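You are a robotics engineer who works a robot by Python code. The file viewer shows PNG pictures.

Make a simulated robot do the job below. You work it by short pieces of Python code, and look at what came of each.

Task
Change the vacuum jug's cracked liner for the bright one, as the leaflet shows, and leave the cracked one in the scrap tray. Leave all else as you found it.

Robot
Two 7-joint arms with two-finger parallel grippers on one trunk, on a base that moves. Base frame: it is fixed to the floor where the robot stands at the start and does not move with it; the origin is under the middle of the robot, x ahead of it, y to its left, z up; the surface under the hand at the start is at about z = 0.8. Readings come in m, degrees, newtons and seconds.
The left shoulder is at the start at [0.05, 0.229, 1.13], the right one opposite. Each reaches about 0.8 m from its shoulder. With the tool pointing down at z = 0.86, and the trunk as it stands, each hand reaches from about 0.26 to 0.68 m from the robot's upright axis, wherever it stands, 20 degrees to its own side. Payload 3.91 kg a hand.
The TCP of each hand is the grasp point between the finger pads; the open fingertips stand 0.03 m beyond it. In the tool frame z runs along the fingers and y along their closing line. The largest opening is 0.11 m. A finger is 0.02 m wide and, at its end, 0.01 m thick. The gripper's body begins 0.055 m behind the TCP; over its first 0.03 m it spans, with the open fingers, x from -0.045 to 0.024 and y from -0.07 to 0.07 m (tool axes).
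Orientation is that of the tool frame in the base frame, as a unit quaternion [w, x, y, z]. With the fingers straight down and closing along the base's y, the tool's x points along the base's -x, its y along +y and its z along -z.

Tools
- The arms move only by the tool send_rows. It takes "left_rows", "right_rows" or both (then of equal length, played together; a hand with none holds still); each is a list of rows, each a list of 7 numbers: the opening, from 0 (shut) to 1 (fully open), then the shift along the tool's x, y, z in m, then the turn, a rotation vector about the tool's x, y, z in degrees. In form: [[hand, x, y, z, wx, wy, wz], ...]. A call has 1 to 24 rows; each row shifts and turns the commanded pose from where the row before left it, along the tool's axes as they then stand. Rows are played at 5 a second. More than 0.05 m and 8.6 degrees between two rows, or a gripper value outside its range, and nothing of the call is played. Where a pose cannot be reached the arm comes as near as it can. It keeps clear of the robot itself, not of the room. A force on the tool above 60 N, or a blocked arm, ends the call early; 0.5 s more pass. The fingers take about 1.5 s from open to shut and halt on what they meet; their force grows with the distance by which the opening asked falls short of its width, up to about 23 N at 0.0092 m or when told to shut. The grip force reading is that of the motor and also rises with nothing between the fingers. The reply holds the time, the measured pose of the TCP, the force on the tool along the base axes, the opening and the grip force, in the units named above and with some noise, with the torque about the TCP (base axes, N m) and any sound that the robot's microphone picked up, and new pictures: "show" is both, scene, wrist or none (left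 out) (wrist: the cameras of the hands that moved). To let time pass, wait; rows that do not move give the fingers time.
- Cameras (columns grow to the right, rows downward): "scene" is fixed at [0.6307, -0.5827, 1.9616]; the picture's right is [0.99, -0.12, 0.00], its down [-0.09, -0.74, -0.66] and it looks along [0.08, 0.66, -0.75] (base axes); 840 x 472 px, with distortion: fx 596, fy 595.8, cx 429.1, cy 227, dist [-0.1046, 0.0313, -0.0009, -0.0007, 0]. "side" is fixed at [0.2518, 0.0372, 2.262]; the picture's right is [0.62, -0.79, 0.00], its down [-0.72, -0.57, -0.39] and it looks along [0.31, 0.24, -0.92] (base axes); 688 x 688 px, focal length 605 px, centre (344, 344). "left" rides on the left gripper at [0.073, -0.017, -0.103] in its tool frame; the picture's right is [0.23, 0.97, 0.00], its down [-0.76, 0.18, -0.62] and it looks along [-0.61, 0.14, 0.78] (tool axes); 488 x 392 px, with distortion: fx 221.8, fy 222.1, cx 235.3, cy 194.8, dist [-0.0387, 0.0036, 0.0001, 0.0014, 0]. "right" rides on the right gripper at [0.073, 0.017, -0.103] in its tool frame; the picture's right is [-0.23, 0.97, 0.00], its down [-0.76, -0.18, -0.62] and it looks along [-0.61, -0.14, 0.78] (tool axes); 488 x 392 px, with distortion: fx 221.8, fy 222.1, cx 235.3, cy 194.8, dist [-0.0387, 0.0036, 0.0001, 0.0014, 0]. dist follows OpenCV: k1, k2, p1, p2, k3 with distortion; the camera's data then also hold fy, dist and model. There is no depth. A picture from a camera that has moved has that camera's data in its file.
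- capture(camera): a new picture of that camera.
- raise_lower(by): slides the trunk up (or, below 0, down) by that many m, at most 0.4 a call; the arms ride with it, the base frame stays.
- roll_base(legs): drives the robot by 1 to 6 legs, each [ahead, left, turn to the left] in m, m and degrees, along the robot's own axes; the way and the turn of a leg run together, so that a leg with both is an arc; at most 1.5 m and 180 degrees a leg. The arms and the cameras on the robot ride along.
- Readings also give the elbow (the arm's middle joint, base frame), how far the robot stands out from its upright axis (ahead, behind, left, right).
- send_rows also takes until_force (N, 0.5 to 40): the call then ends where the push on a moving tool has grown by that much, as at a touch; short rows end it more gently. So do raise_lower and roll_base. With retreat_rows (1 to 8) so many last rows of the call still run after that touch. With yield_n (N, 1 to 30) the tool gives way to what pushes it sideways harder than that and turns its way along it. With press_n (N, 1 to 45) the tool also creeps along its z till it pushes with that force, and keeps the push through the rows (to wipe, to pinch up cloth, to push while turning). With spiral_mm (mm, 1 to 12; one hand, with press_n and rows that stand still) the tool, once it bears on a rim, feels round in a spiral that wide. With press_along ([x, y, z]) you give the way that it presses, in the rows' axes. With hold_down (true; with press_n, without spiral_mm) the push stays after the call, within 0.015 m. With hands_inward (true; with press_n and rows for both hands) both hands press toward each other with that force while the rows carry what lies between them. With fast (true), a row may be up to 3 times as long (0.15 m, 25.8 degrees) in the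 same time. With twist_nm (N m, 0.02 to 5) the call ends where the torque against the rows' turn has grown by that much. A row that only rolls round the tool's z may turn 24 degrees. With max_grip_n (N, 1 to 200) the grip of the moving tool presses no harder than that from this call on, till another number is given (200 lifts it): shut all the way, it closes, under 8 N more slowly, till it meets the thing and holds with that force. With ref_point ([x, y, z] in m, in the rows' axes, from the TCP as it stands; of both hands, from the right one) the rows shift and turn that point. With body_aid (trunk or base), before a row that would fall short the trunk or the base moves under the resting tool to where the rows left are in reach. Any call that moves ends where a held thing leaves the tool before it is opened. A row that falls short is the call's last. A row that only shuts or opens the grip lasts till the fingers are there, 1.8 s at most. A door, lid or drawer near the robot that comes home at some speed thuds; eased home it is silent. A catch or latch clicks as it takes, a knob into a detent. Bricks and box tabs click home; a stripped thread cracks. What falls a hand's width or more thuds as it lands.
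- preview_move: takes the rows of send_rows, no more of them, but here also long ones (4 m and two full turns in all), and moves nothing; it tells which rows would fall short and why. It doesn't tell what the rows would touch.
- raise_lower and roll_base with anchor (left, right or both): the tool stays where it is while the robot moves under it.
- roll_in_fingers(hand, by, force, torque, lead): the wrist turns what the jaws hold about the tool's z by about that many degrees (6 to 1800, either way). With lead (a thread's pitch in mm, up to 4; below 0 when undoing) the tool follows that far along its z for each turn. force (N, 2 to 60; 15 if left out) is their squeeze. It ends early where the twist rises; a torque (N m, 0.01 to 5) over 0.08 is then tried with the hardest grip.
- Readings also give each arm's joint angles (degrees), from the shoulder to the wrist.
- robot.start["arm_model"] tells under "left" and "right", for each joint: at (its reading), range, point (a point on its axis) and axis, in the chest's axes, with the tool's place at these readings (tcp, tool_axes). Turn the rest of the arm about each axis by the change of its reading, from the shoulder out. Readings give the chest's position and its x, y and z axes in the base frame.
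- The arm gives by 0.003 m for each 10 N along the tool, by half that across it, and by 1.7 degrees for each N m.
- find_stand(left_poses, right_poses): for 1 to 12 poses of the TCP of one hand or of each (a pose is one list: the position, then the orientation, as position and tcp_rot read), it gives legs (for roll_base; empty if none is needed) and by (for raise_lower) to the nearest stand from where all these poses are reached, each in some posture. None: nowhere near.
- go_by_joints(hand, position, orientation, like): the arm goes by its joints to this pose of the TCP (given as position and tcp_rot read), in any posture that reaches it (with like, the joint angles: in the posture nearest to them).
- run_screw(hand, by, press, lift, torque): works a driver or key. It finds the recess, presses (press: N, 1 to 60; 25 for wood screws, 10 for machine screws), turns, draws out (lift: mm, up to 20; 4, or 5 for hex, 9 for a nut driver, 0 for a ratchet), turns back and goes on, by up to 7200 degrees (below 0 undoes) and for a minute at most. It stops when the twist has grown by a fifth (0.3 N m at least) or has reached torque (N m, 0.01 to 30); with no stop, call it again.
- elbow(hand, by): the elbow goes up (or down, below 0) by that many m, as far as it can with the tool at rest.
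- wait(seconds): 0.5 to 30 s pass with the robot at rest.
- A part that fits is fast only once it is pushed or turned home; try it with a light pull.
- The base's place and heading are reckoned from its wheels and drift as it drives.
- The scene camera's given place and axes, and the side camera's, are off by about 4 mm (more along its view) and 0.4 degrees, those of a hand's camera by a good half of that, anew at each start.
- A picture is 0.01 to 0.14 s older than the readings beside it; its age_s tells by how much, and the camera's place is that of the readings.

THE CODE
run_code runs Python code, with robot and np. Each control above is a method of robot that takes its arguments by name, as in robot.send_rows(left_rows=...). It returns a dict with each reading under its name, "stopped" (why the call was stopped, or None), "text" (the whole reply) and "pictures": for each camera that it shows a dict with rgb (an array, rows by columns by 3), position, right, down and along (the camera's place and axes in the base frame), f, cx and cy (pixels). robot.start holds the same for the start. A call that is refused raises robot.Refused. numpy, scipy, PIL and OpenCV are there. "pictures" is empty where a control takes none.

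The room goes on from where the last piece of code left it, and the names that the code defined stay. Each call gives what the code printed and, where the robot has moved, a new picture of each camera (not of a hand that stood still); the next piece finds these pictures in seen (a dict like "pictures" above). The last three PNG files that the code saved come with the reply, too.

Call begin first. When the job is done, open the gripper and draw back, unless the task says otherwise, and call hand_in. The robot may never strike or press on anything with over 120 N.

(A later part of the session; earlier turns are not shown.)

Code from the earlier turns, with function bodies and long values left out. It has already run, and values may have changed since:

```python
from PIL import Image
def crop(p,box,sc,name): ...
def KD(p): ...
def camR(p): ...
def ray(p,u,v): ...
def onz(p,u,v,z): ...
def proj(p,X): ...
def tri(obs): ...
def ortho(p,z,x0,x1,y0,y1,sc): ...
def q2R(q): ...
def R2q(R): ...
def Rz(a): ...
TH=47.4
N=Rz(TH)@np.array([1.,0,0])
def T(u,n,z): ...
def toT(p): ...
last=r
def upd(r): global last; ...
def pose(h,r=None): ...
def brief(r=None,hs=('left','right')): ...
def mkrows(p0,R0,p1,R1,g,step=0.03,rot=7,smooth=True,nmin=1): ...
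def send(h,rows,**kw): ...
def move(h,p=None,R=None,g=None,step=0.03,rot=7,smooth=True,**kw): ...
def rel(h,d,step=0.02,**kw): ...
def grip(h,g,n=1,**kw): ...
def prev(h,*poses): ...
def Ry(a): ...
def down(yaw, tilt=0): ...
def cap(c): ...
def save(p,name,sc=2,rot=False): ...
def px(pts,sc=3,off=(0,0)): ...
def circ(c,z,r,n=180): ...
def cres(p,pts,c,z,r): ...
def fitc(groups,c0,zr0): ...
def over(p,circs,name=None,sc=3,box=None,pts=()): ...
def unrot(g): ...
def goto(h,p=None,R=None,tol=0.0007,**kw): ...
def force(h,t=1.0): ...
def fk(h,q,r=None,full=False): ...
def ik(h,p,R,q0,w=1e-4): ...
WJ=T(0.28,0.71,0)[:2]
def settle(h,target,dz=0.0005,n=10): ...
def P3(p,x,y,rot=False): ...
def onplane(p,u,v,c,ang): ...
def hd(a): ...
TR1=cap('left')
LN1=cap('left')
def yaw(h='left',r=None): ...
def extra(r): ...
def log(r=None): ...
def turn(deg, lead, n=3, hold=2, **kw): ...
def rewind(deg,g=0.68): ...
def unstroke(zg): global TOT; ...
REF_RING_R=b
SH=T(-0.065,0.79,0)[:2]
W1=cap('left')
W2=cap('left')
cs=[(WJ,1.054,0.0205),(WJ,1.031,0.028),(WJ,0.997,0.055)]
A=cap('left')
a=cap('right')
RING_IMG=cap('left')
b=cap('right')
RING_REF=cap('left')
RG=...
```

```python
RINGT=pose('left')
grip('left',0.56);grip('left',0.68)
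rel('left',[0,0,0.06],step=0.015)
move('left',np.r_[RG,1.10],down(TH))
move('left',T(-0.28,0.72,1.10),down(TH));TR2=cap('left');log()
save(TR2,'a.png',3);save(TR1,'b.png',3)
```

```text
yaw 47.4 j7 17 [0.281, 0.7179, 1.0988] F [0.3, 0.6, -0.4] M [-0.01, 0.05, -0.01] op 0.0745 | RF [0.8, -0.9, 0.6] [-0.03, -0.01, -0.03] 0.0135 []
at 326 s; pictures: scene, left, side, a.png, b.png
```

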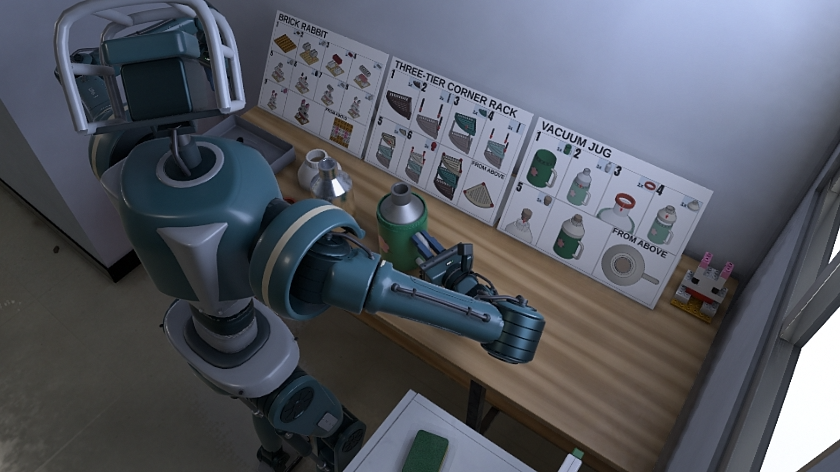

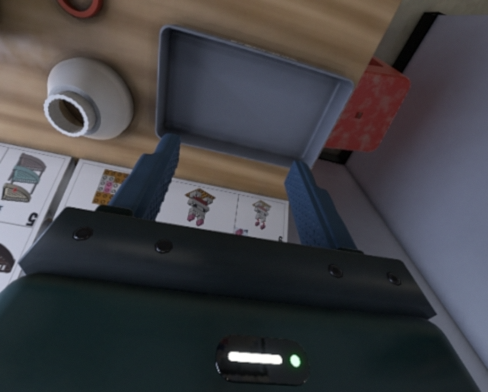

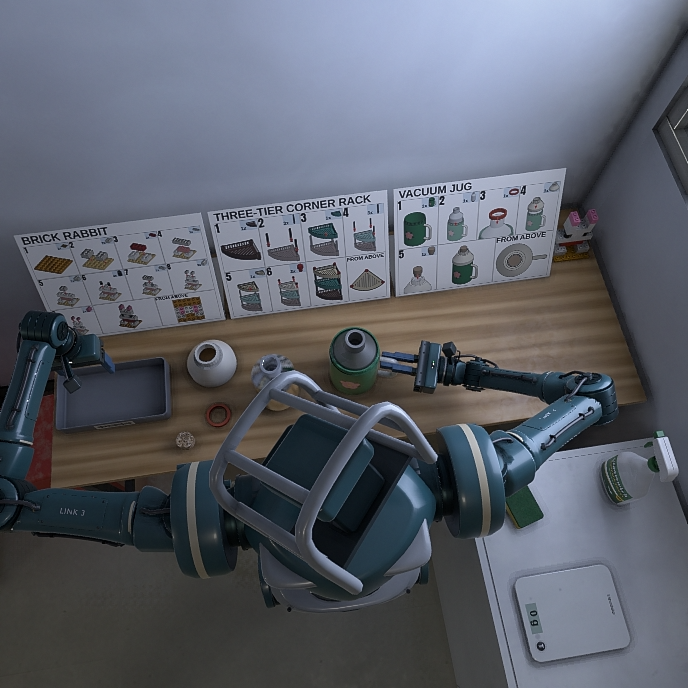

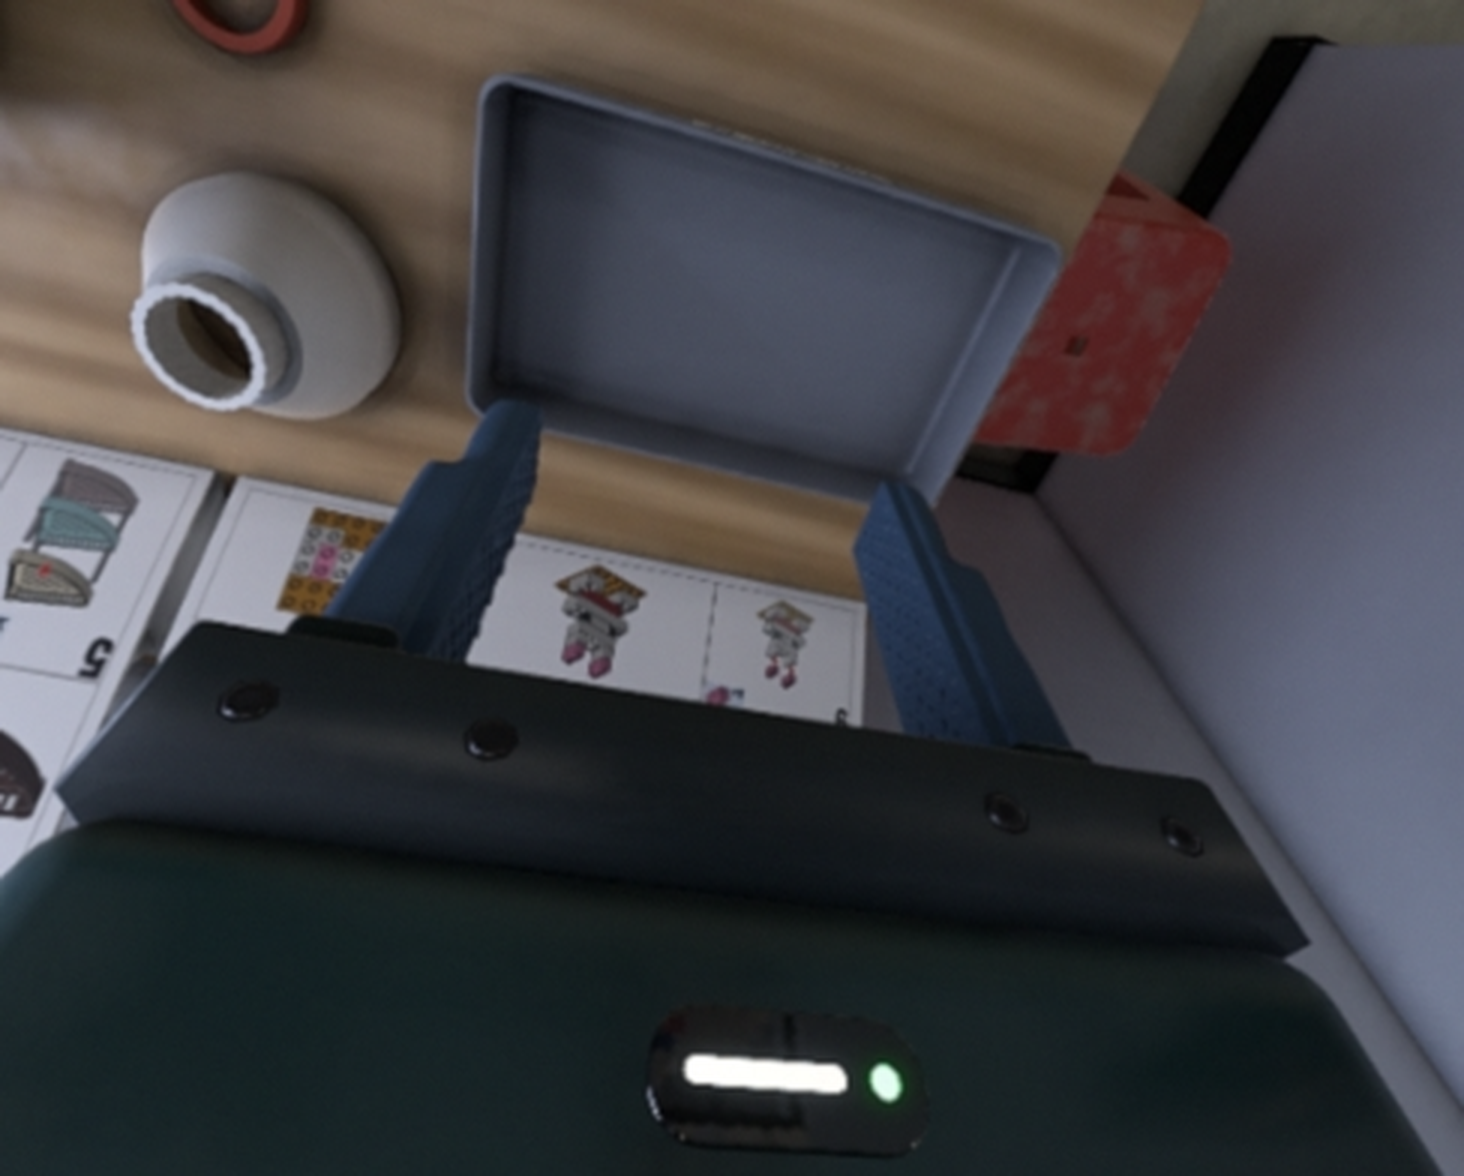

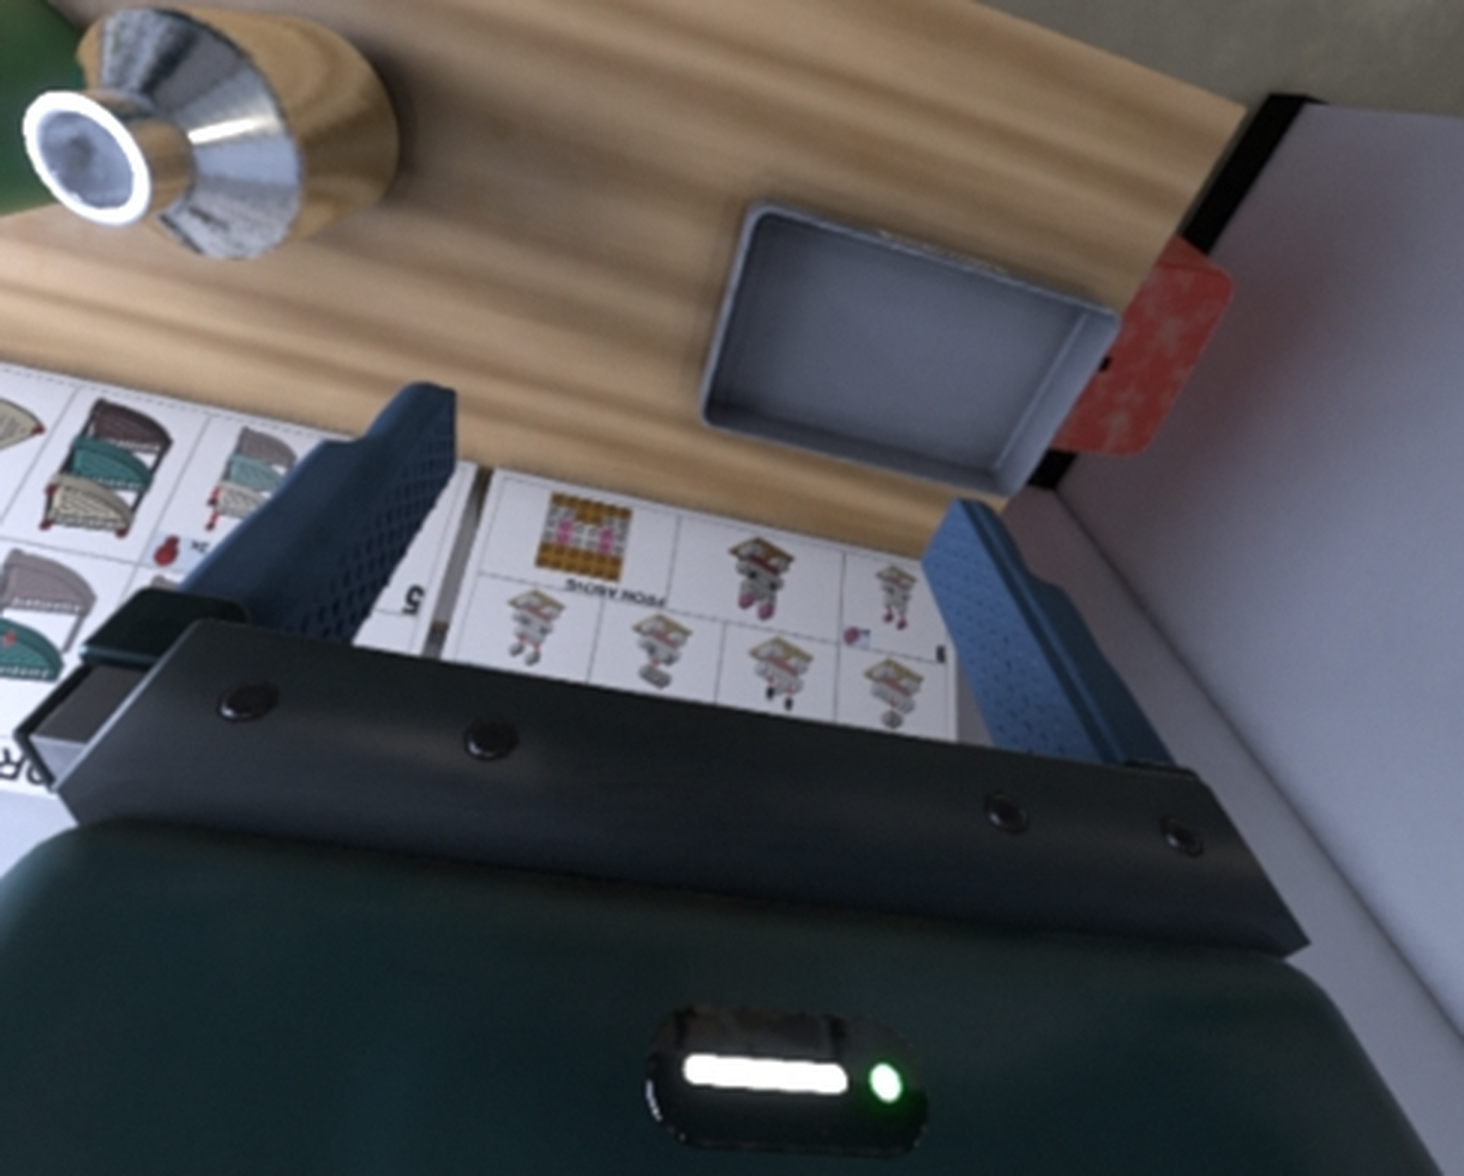

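```python
cn=[tri([P3(TR2,492,80),P3(TR1,757,206)]),tri([P3(TR2,1056,247),P3(TR1,1117,318)]),tri([P3(TR2,471,403),P3(TR1,703,420)])]
for X,e in cn: print(toT(X),e)
TC=(cn[1][0]+cn[2][0])/2;print('tray centre',toT(TC))
X,e=tri([P3(TR1,87,157),P3(LN1,670,373)]);print('new liner top',X,toT(X),e);NL=X[:2]
move('left',T(-0.1,0.72,1.14),down(TH),g=0.62)
move('left',T(0.10,0.72,1.14),down(TH))
goto('left',np.r_[WJ+np.array([0.0005,0]),1.11],down(TH))
goto('left',np.r_[WJ+np.array([0.0005,0]),1.060],down(TH),step=0.01);log()
OLD_OPEN=cap('left')
grip('left',0.45);grip('left',0,3,max_grip_n=14);log();print(last['left_finger_force']);OLDP=pose('left');OLD_IMG=cap('left')
prev('left',(np.r_[WJ,1.245],down(TH)),(T(0.2,0.81,1.245),down(TH)),(T(0.0,0.81,1.245),down(TH)),(np.r_[TC[:2],1.2],down(TH)),(np.r_[TC[:2],1.05],down(TH)))
Image.fromarray(np.hstack([over(v,[],sc=4,box=(140,20,340,240)) for v in (OLD_OPEN,OLD_IMG)])).save('b.png')
```

```text
[-0.1786  0.6688  0.8688] [0.0008, 0.0008]
[-0.4257  0.6719  0.8849] [0.0001, 0.0001]
[-0.1774  0.807   0.8821] [0.0009, 0.0009]
tray centre [-0.3015  0.7395  0.8835]
new liner top [0.5292 0.4431 1.0466] [0.0896 0.6843 1.0466] [0.0019, 0.0019]
yaw 47.3 j7 84 [0.689, 0.3332, 1.06] F [0.1, 0.2, -0.3] M [-0.01, 0.0, 0.0] op 0.0679 | RF [-0.6, 0.5, 0.2] [0.0, 0.01, 0.03] 0.0135 []
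yaw 47.3 j7 84 [0.6888, 0.3334, 1.0599] F [0.1, 1.4, 0.3] M [0.01, -0.01, -0.02] op 0.0433 | RF [0.5, -0.5, 1.4] [-0.1, -0.05, -0.01] 0.0135 []
13.1
every row is in reach
at 340 s; pictures: scene, left, side, b.png
```

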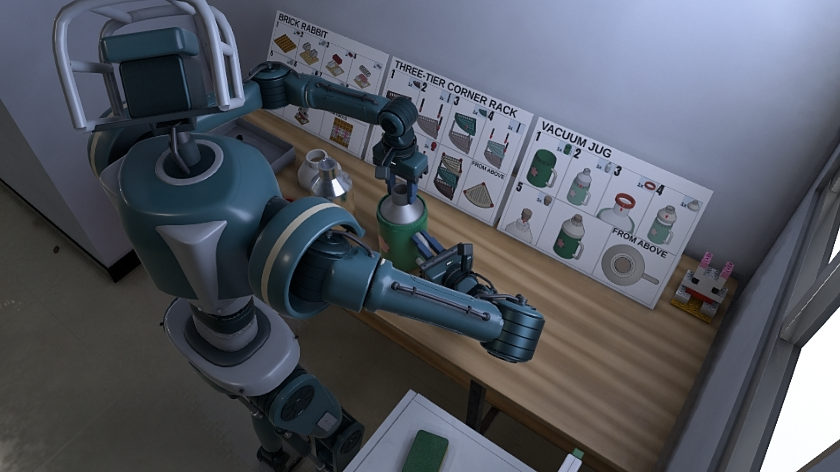

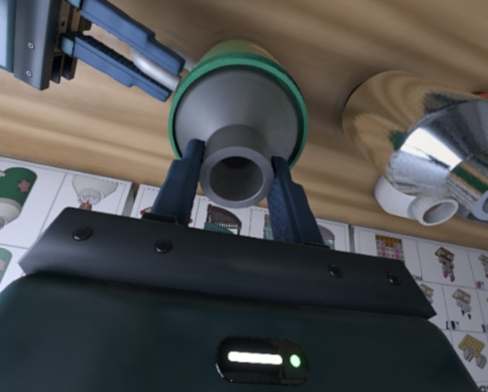

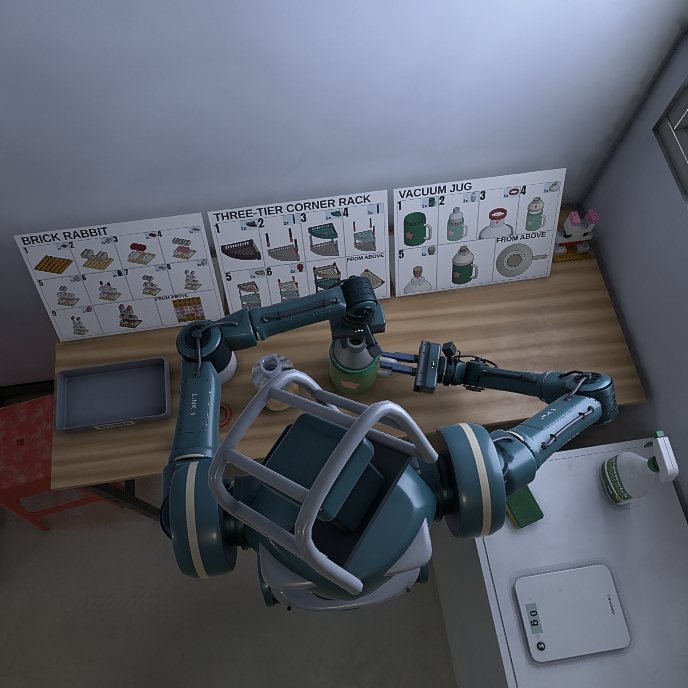

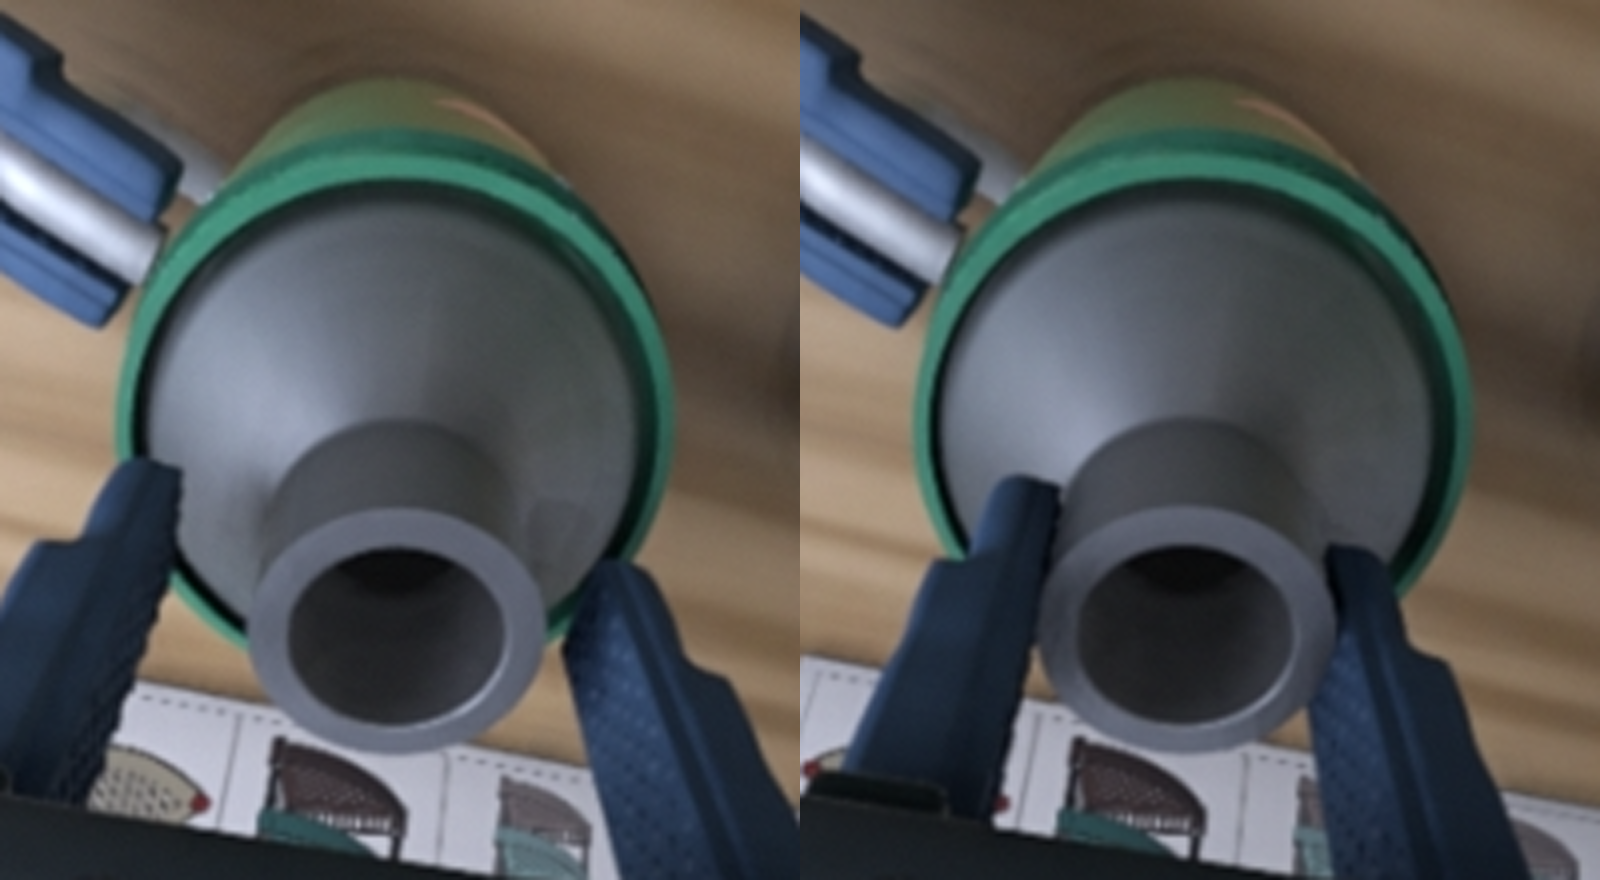

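```python
send('left',[[0,0,0,-0.002,0,0,0]]*5+[[0]*7]*4);log();print(force('left'))
OLD1=cap('left')
ims=[]
if not last['stopped'] and last['left_ft_force'][2]>-7:
    for z in (1.12,1.17,1.205,1.245):
        move('left',np.r_[WJ+np.array([0.0007,0]),z],down(TH),step=0.005,until_force=5);log();ims.append(cap('right'))
        if last['stopped']: break
OLD2=cap('left');OLD_REFR=ims
Image.fromarray(np.hstack([i['rgb'][:200,120:330] for i in ims])).resize((len(ims)*420,400),Image.LANCZOS).save('a.png')
Image.fromarray(np.hstack([over(v,[],sc=4,box=(140,20,340,240)) for v in (OLD1,OLD2)])).save('b.png')
crop(cap('scene'),(330,70,480,270),5,'c.png')
```

```text
yaw 47.3 j7 84 [0.6877, 0.3317, 1.0703] F [-0.4, 0.4, -2.6] M [-0.01, 0.01, -0.03] op 0.0433 | RF [0.7, 0.5, 0.1] [-0.03, 0.02, -0.03] 0.0135 []
(array([-0.7,  0.2, -2.4]), array([ 0.  , -0.01,  0.05]))
yaw 47.3 j7 84 [0.6875, 0.3336, 1.12] F [0.2, -0.3, -3.5] M [0.01, -0.02, 0.01] op 0.0433 | RF [0.8, -0.7, 1.1] [0.04, 0.0, -0.02] 0.0135 []
yaw 47.5 j7 84 [0.6882, 0.3341, 1.1708] F [0.4, -0.3, -2.8] M [0.01, -0.01, -0.03] op 0.0433 | RF [-1.1, -0.7, 0.8] [0.0, 0.04, 0.0] 0.0135 []
yaw 47.5 j7 83 [0.6882, 0.3342, 1.2052] F [-0.1, 0.1, -2.7] M [0.02, -0.01, -0.03] op 0.0433 | RF [-0.2, 0.2, 0.7] [-0.03, 0.01, 0.0] 0.0135 []
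yaw 47.4 j7 82 [0.6855, 0.3306, 1.2436] F [0.4, 0.0, -3.3] M [0.02, -0.01, -0.01] op 0.0433 | RF [-0.7, -1.2, 0.7] [0.04, 0.0, -0.02] 0.0135 []
at 353 s; pictures: scene, right, left, side, a.png, b.png, c.png
```

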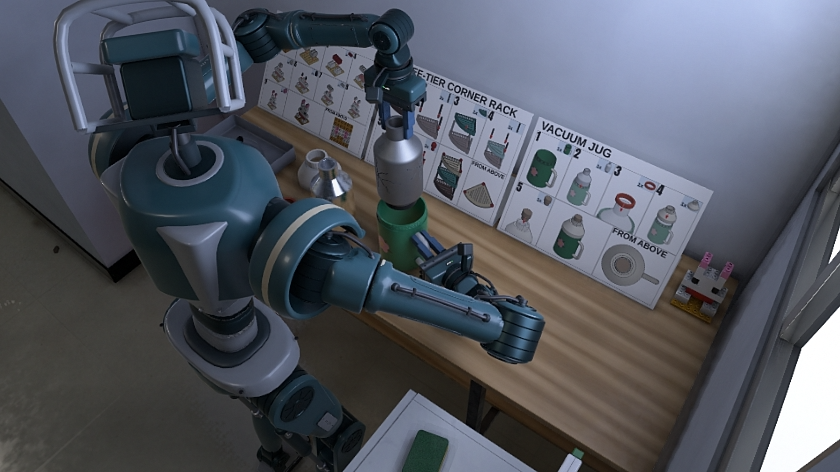

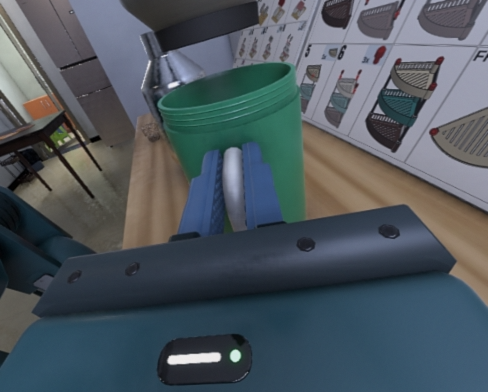

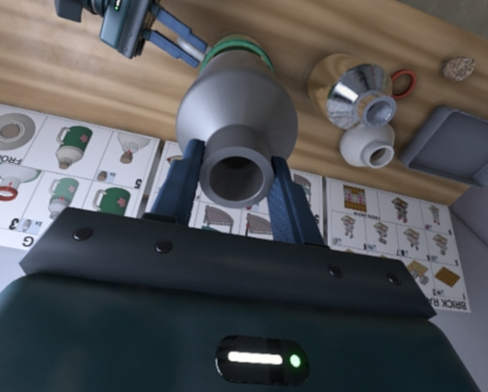

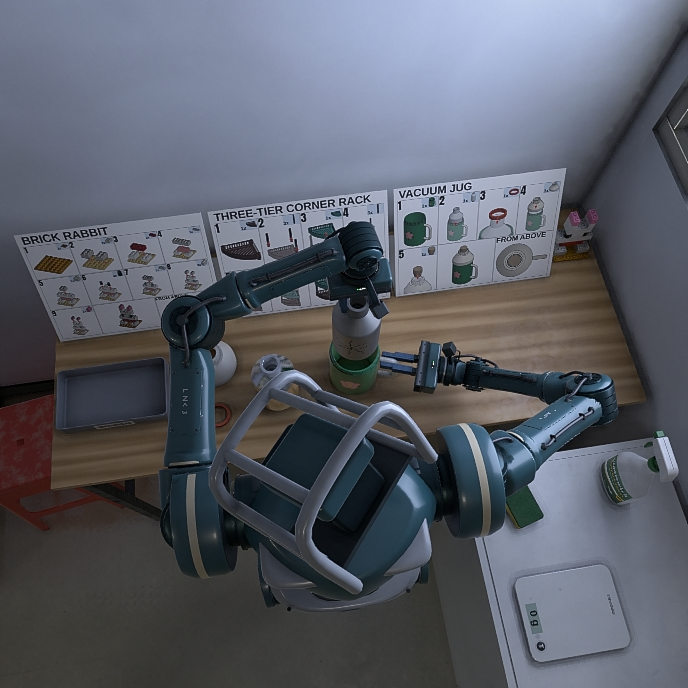

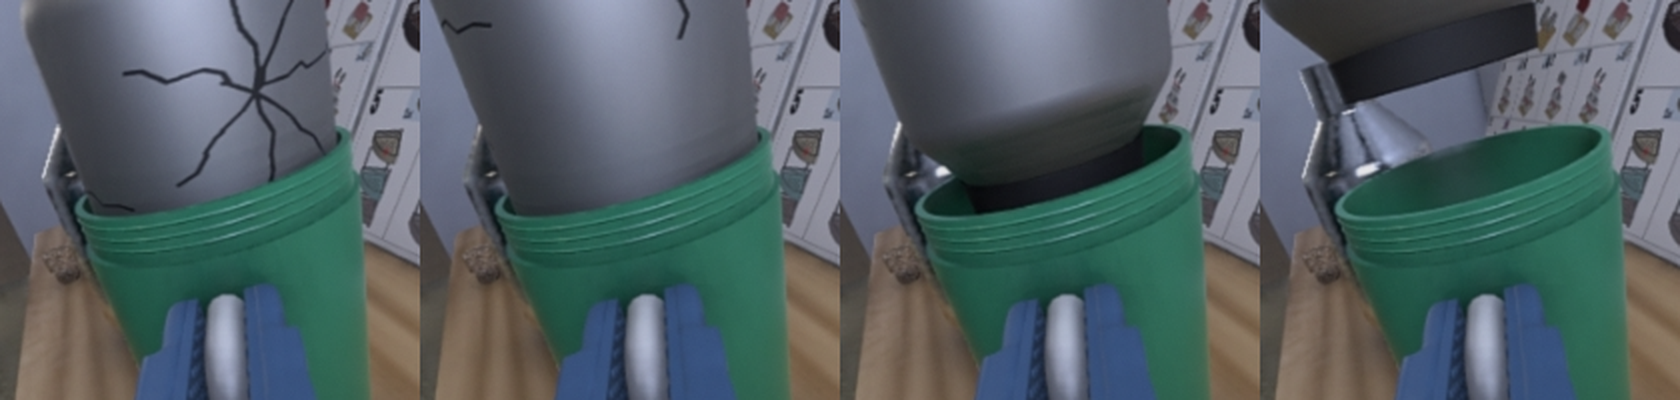

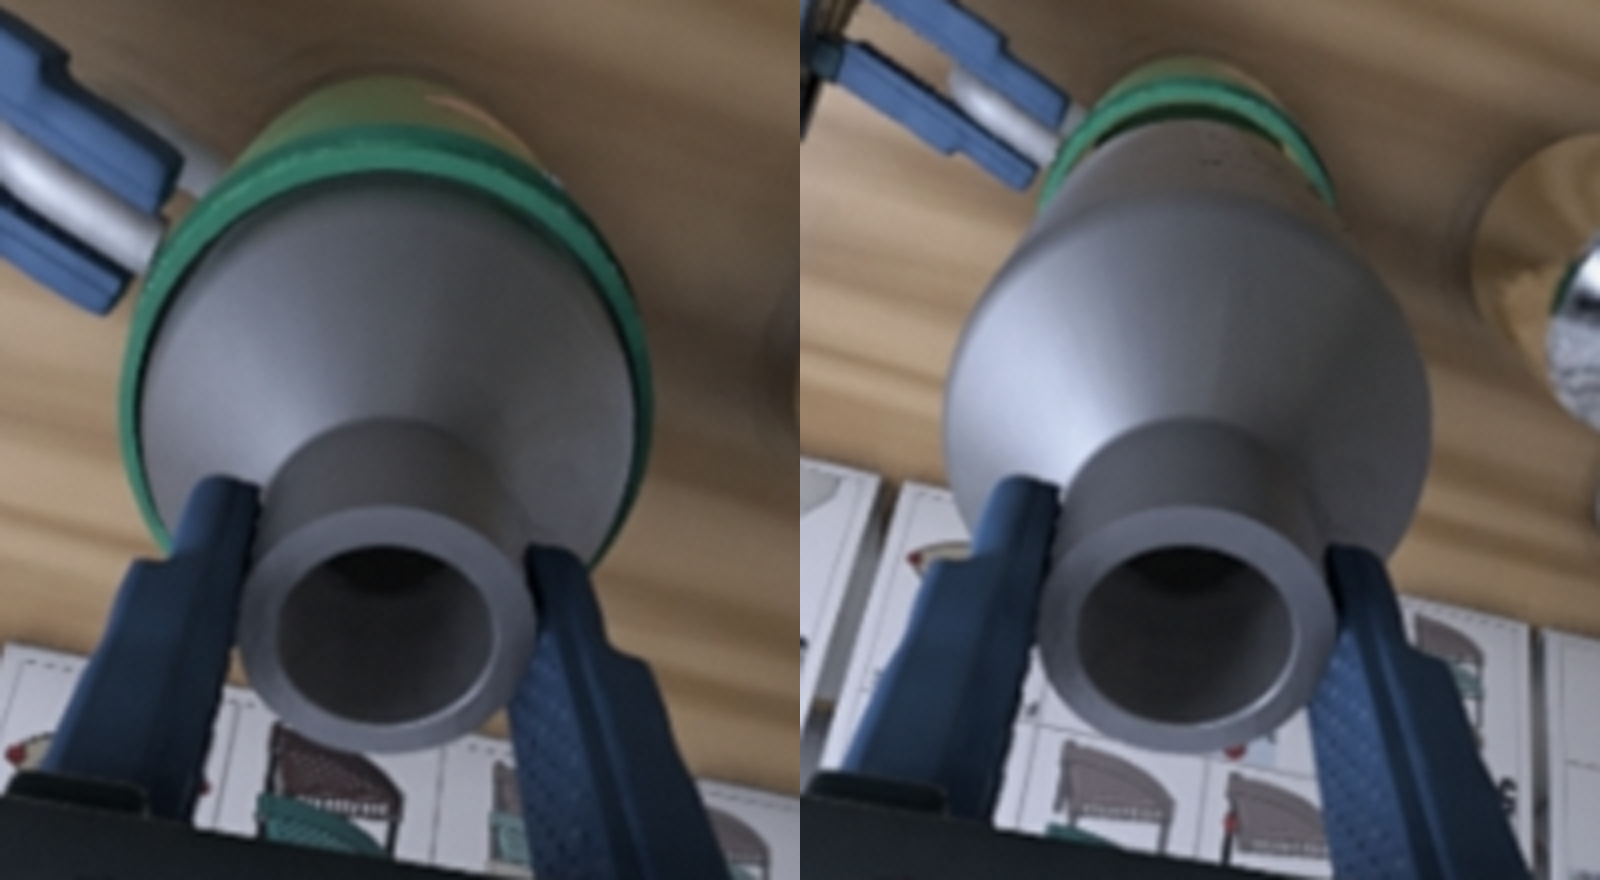

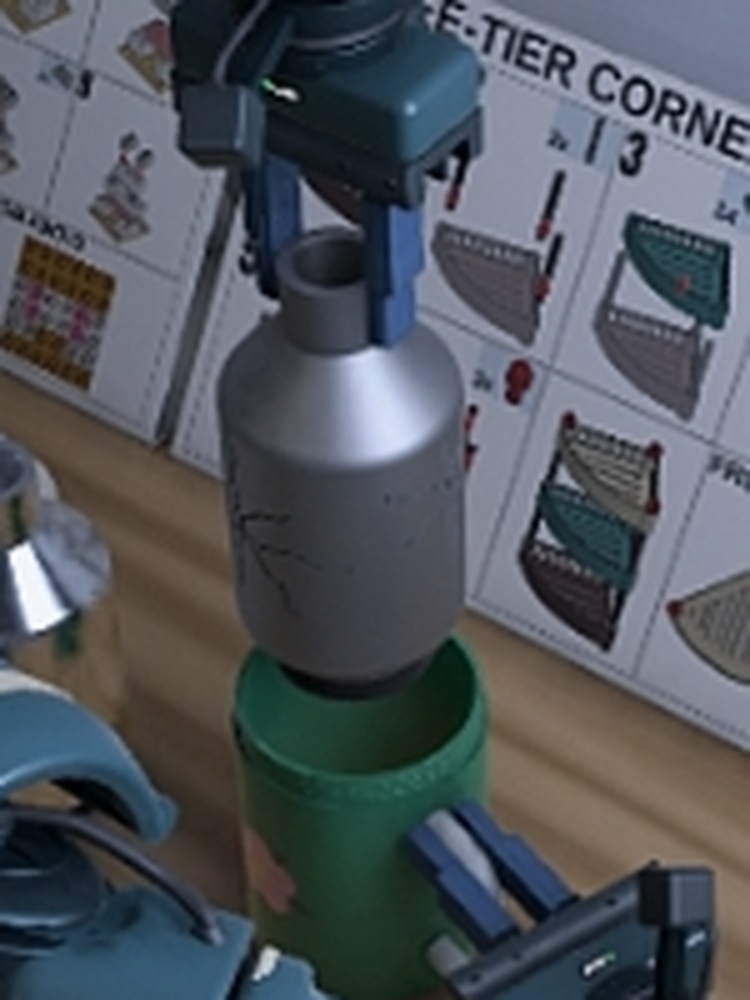

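```python
move('left',T(0.21,0.81,1.248),down(TH),step=0.015)
move('left',T(0.0,0.81,1.245),down(TH),step=0.015)
move('left',np.r_[TC[:2],1.20],down(TH),step=0.015)
goto('left',np.r_[TC[:2],1.075],down(TH),step=0.012);log();print(toT(last['left_elbow']))
save(cap('left'),'a.png')
rel('left',[0,0,-0.024],step=0.001,smooth=False,until_force=3);log();print(force('left'))
```

```text
yaw 47.4 j7 12 [0.2811, 0.751, 1.0722] F [-1.0, -0.1, -1.9] M [0.0, 0.01, -0.04] op 0.0428 | RF [0.7, -0.4, 0.8] [0.0, -0.04, -0.04] 0.0135 []
[-0.3446  0.4424  1.2729]
STOP stopped in row 19 (left hand): the force on the tool changed by as much as was asked; the commanded pose now lies on the row's line, as far along as the tool got
yaw 47.5 j7 12 [0.2802, 0.7494, 1.0566] F [0.5, 0.6, -2.9] M [-0.03, -0.03, 0.0] op 0.0428 | RF [-0.7, -0.7, 0.1] [0.01, 0.02, -0.01] 0.0135 ["stopped in row 19 (left hand): the force on the tool changed by as much as was asked; the commanded pose now lies on the row's line, as far along as the tool got"]
(array([ 0.9, -0.1, -2.9]), array([ 0.07, -0.01, -0.01]))
at 374 s; pictures: scene, right, left, side, a.png
```

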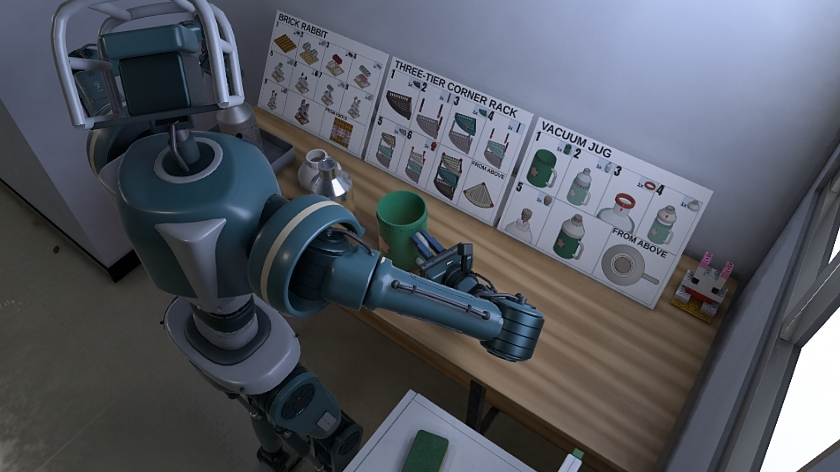

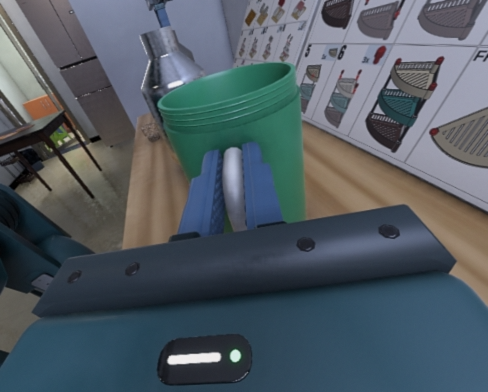

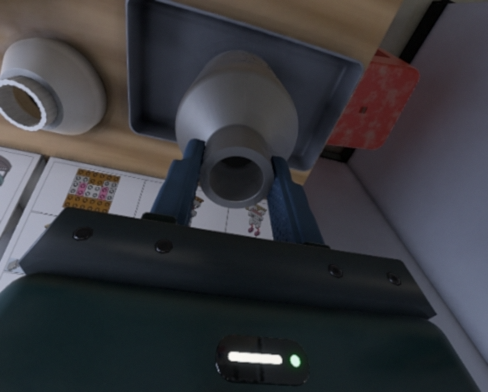

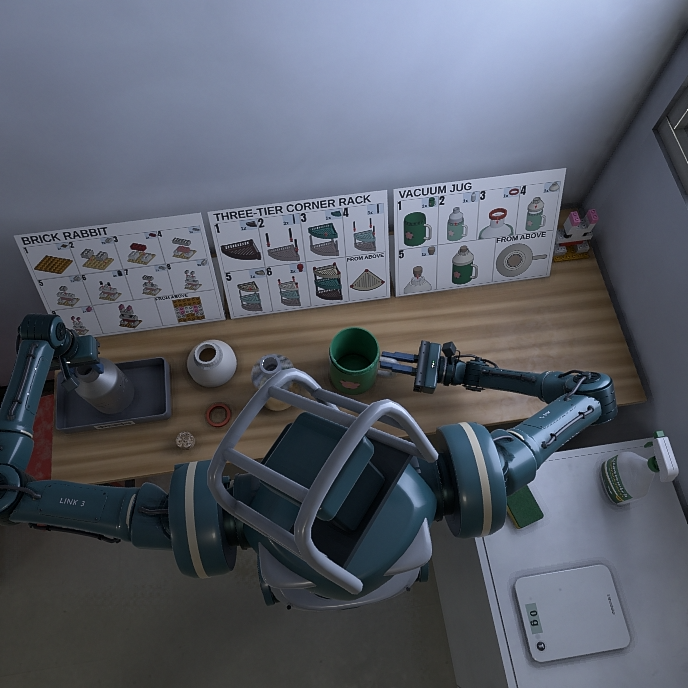

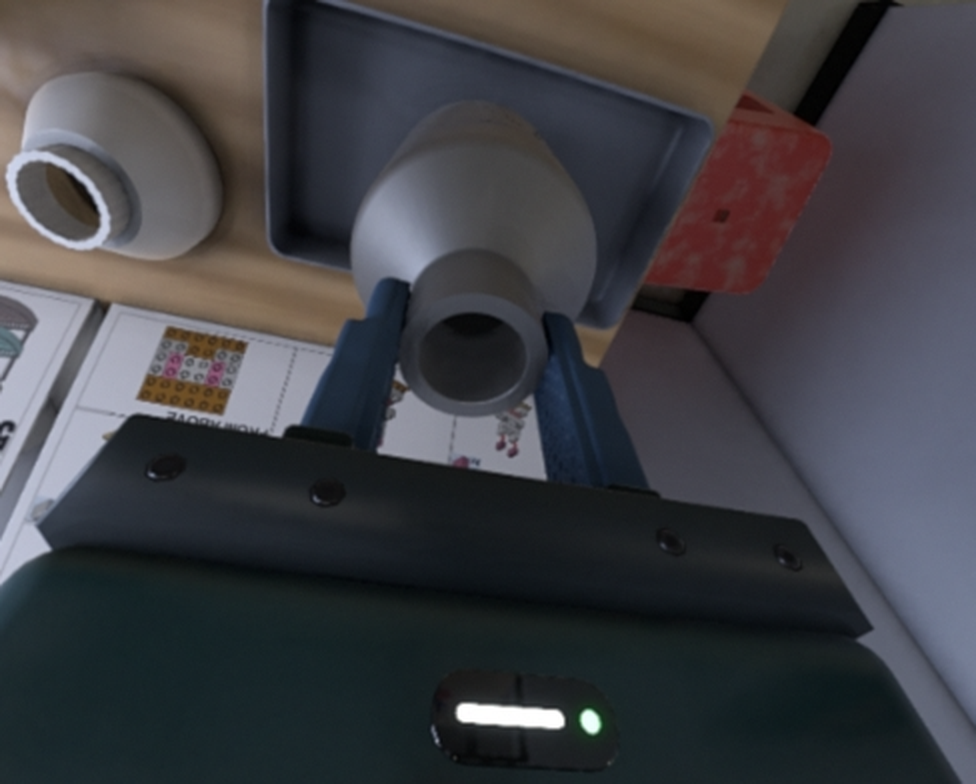

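```python
settle('left',-0.5,n=8)
grip('left',0.43);grip('left',0.62)
rel('left',[0,0,0.08],step=0.012);a=cap('left')
move('left',T(-0.08,0.72,1.15),down(TH))
move('left',np.r_[WJ,1.15]+N*0.06,down(TH));b=cap('left')
goto('left',np.r_[NL,1.10],down(TH));log();N1=cap('left')
goto('left',np.r_[NL,1.10],down(TH-120),rot=8);N2=cap('left');log()
Image.fromarray(np.hstack([a['rgb'],b['rgb']])).resize((1952,784),Image.LANCZOS).save('a.png')
cs=[(NL,1.050,0.0216),(NL,1.050,0.0155)]
Image.fromarray(np.hstack([over(v,cs,sc=6,box=(170,30,310,190)) for v in (N1,N2)])).save('b.png')
```

```text
settled 4 [-0.9  0.4 -0.1] [0.2789 0.7501 1.0561]
yaw 47.4 j7 82 [0.5277, 0.4427, 1.0997] F [-0.1, 0.6, -0.5] M [0.0, -0.02, -0.02] op 0.0683 | RF [-0.7, -0.6, -0.3] [-0.02, -0.03, -0.01] 0.0135 []
yaw -72.8 j7 -38 [0.5299, 0.4429, 1.0996] F [-0.1, 0.1, -0.2] M [-0.02, 0.01, -0.02] op 0.0683 | RF [-1.2, 0.2, 0.3] [0.0, -0.04, -0.01] 0.0135 []
at 397 s; pictures: scene, left, side, a.png, b.png
```

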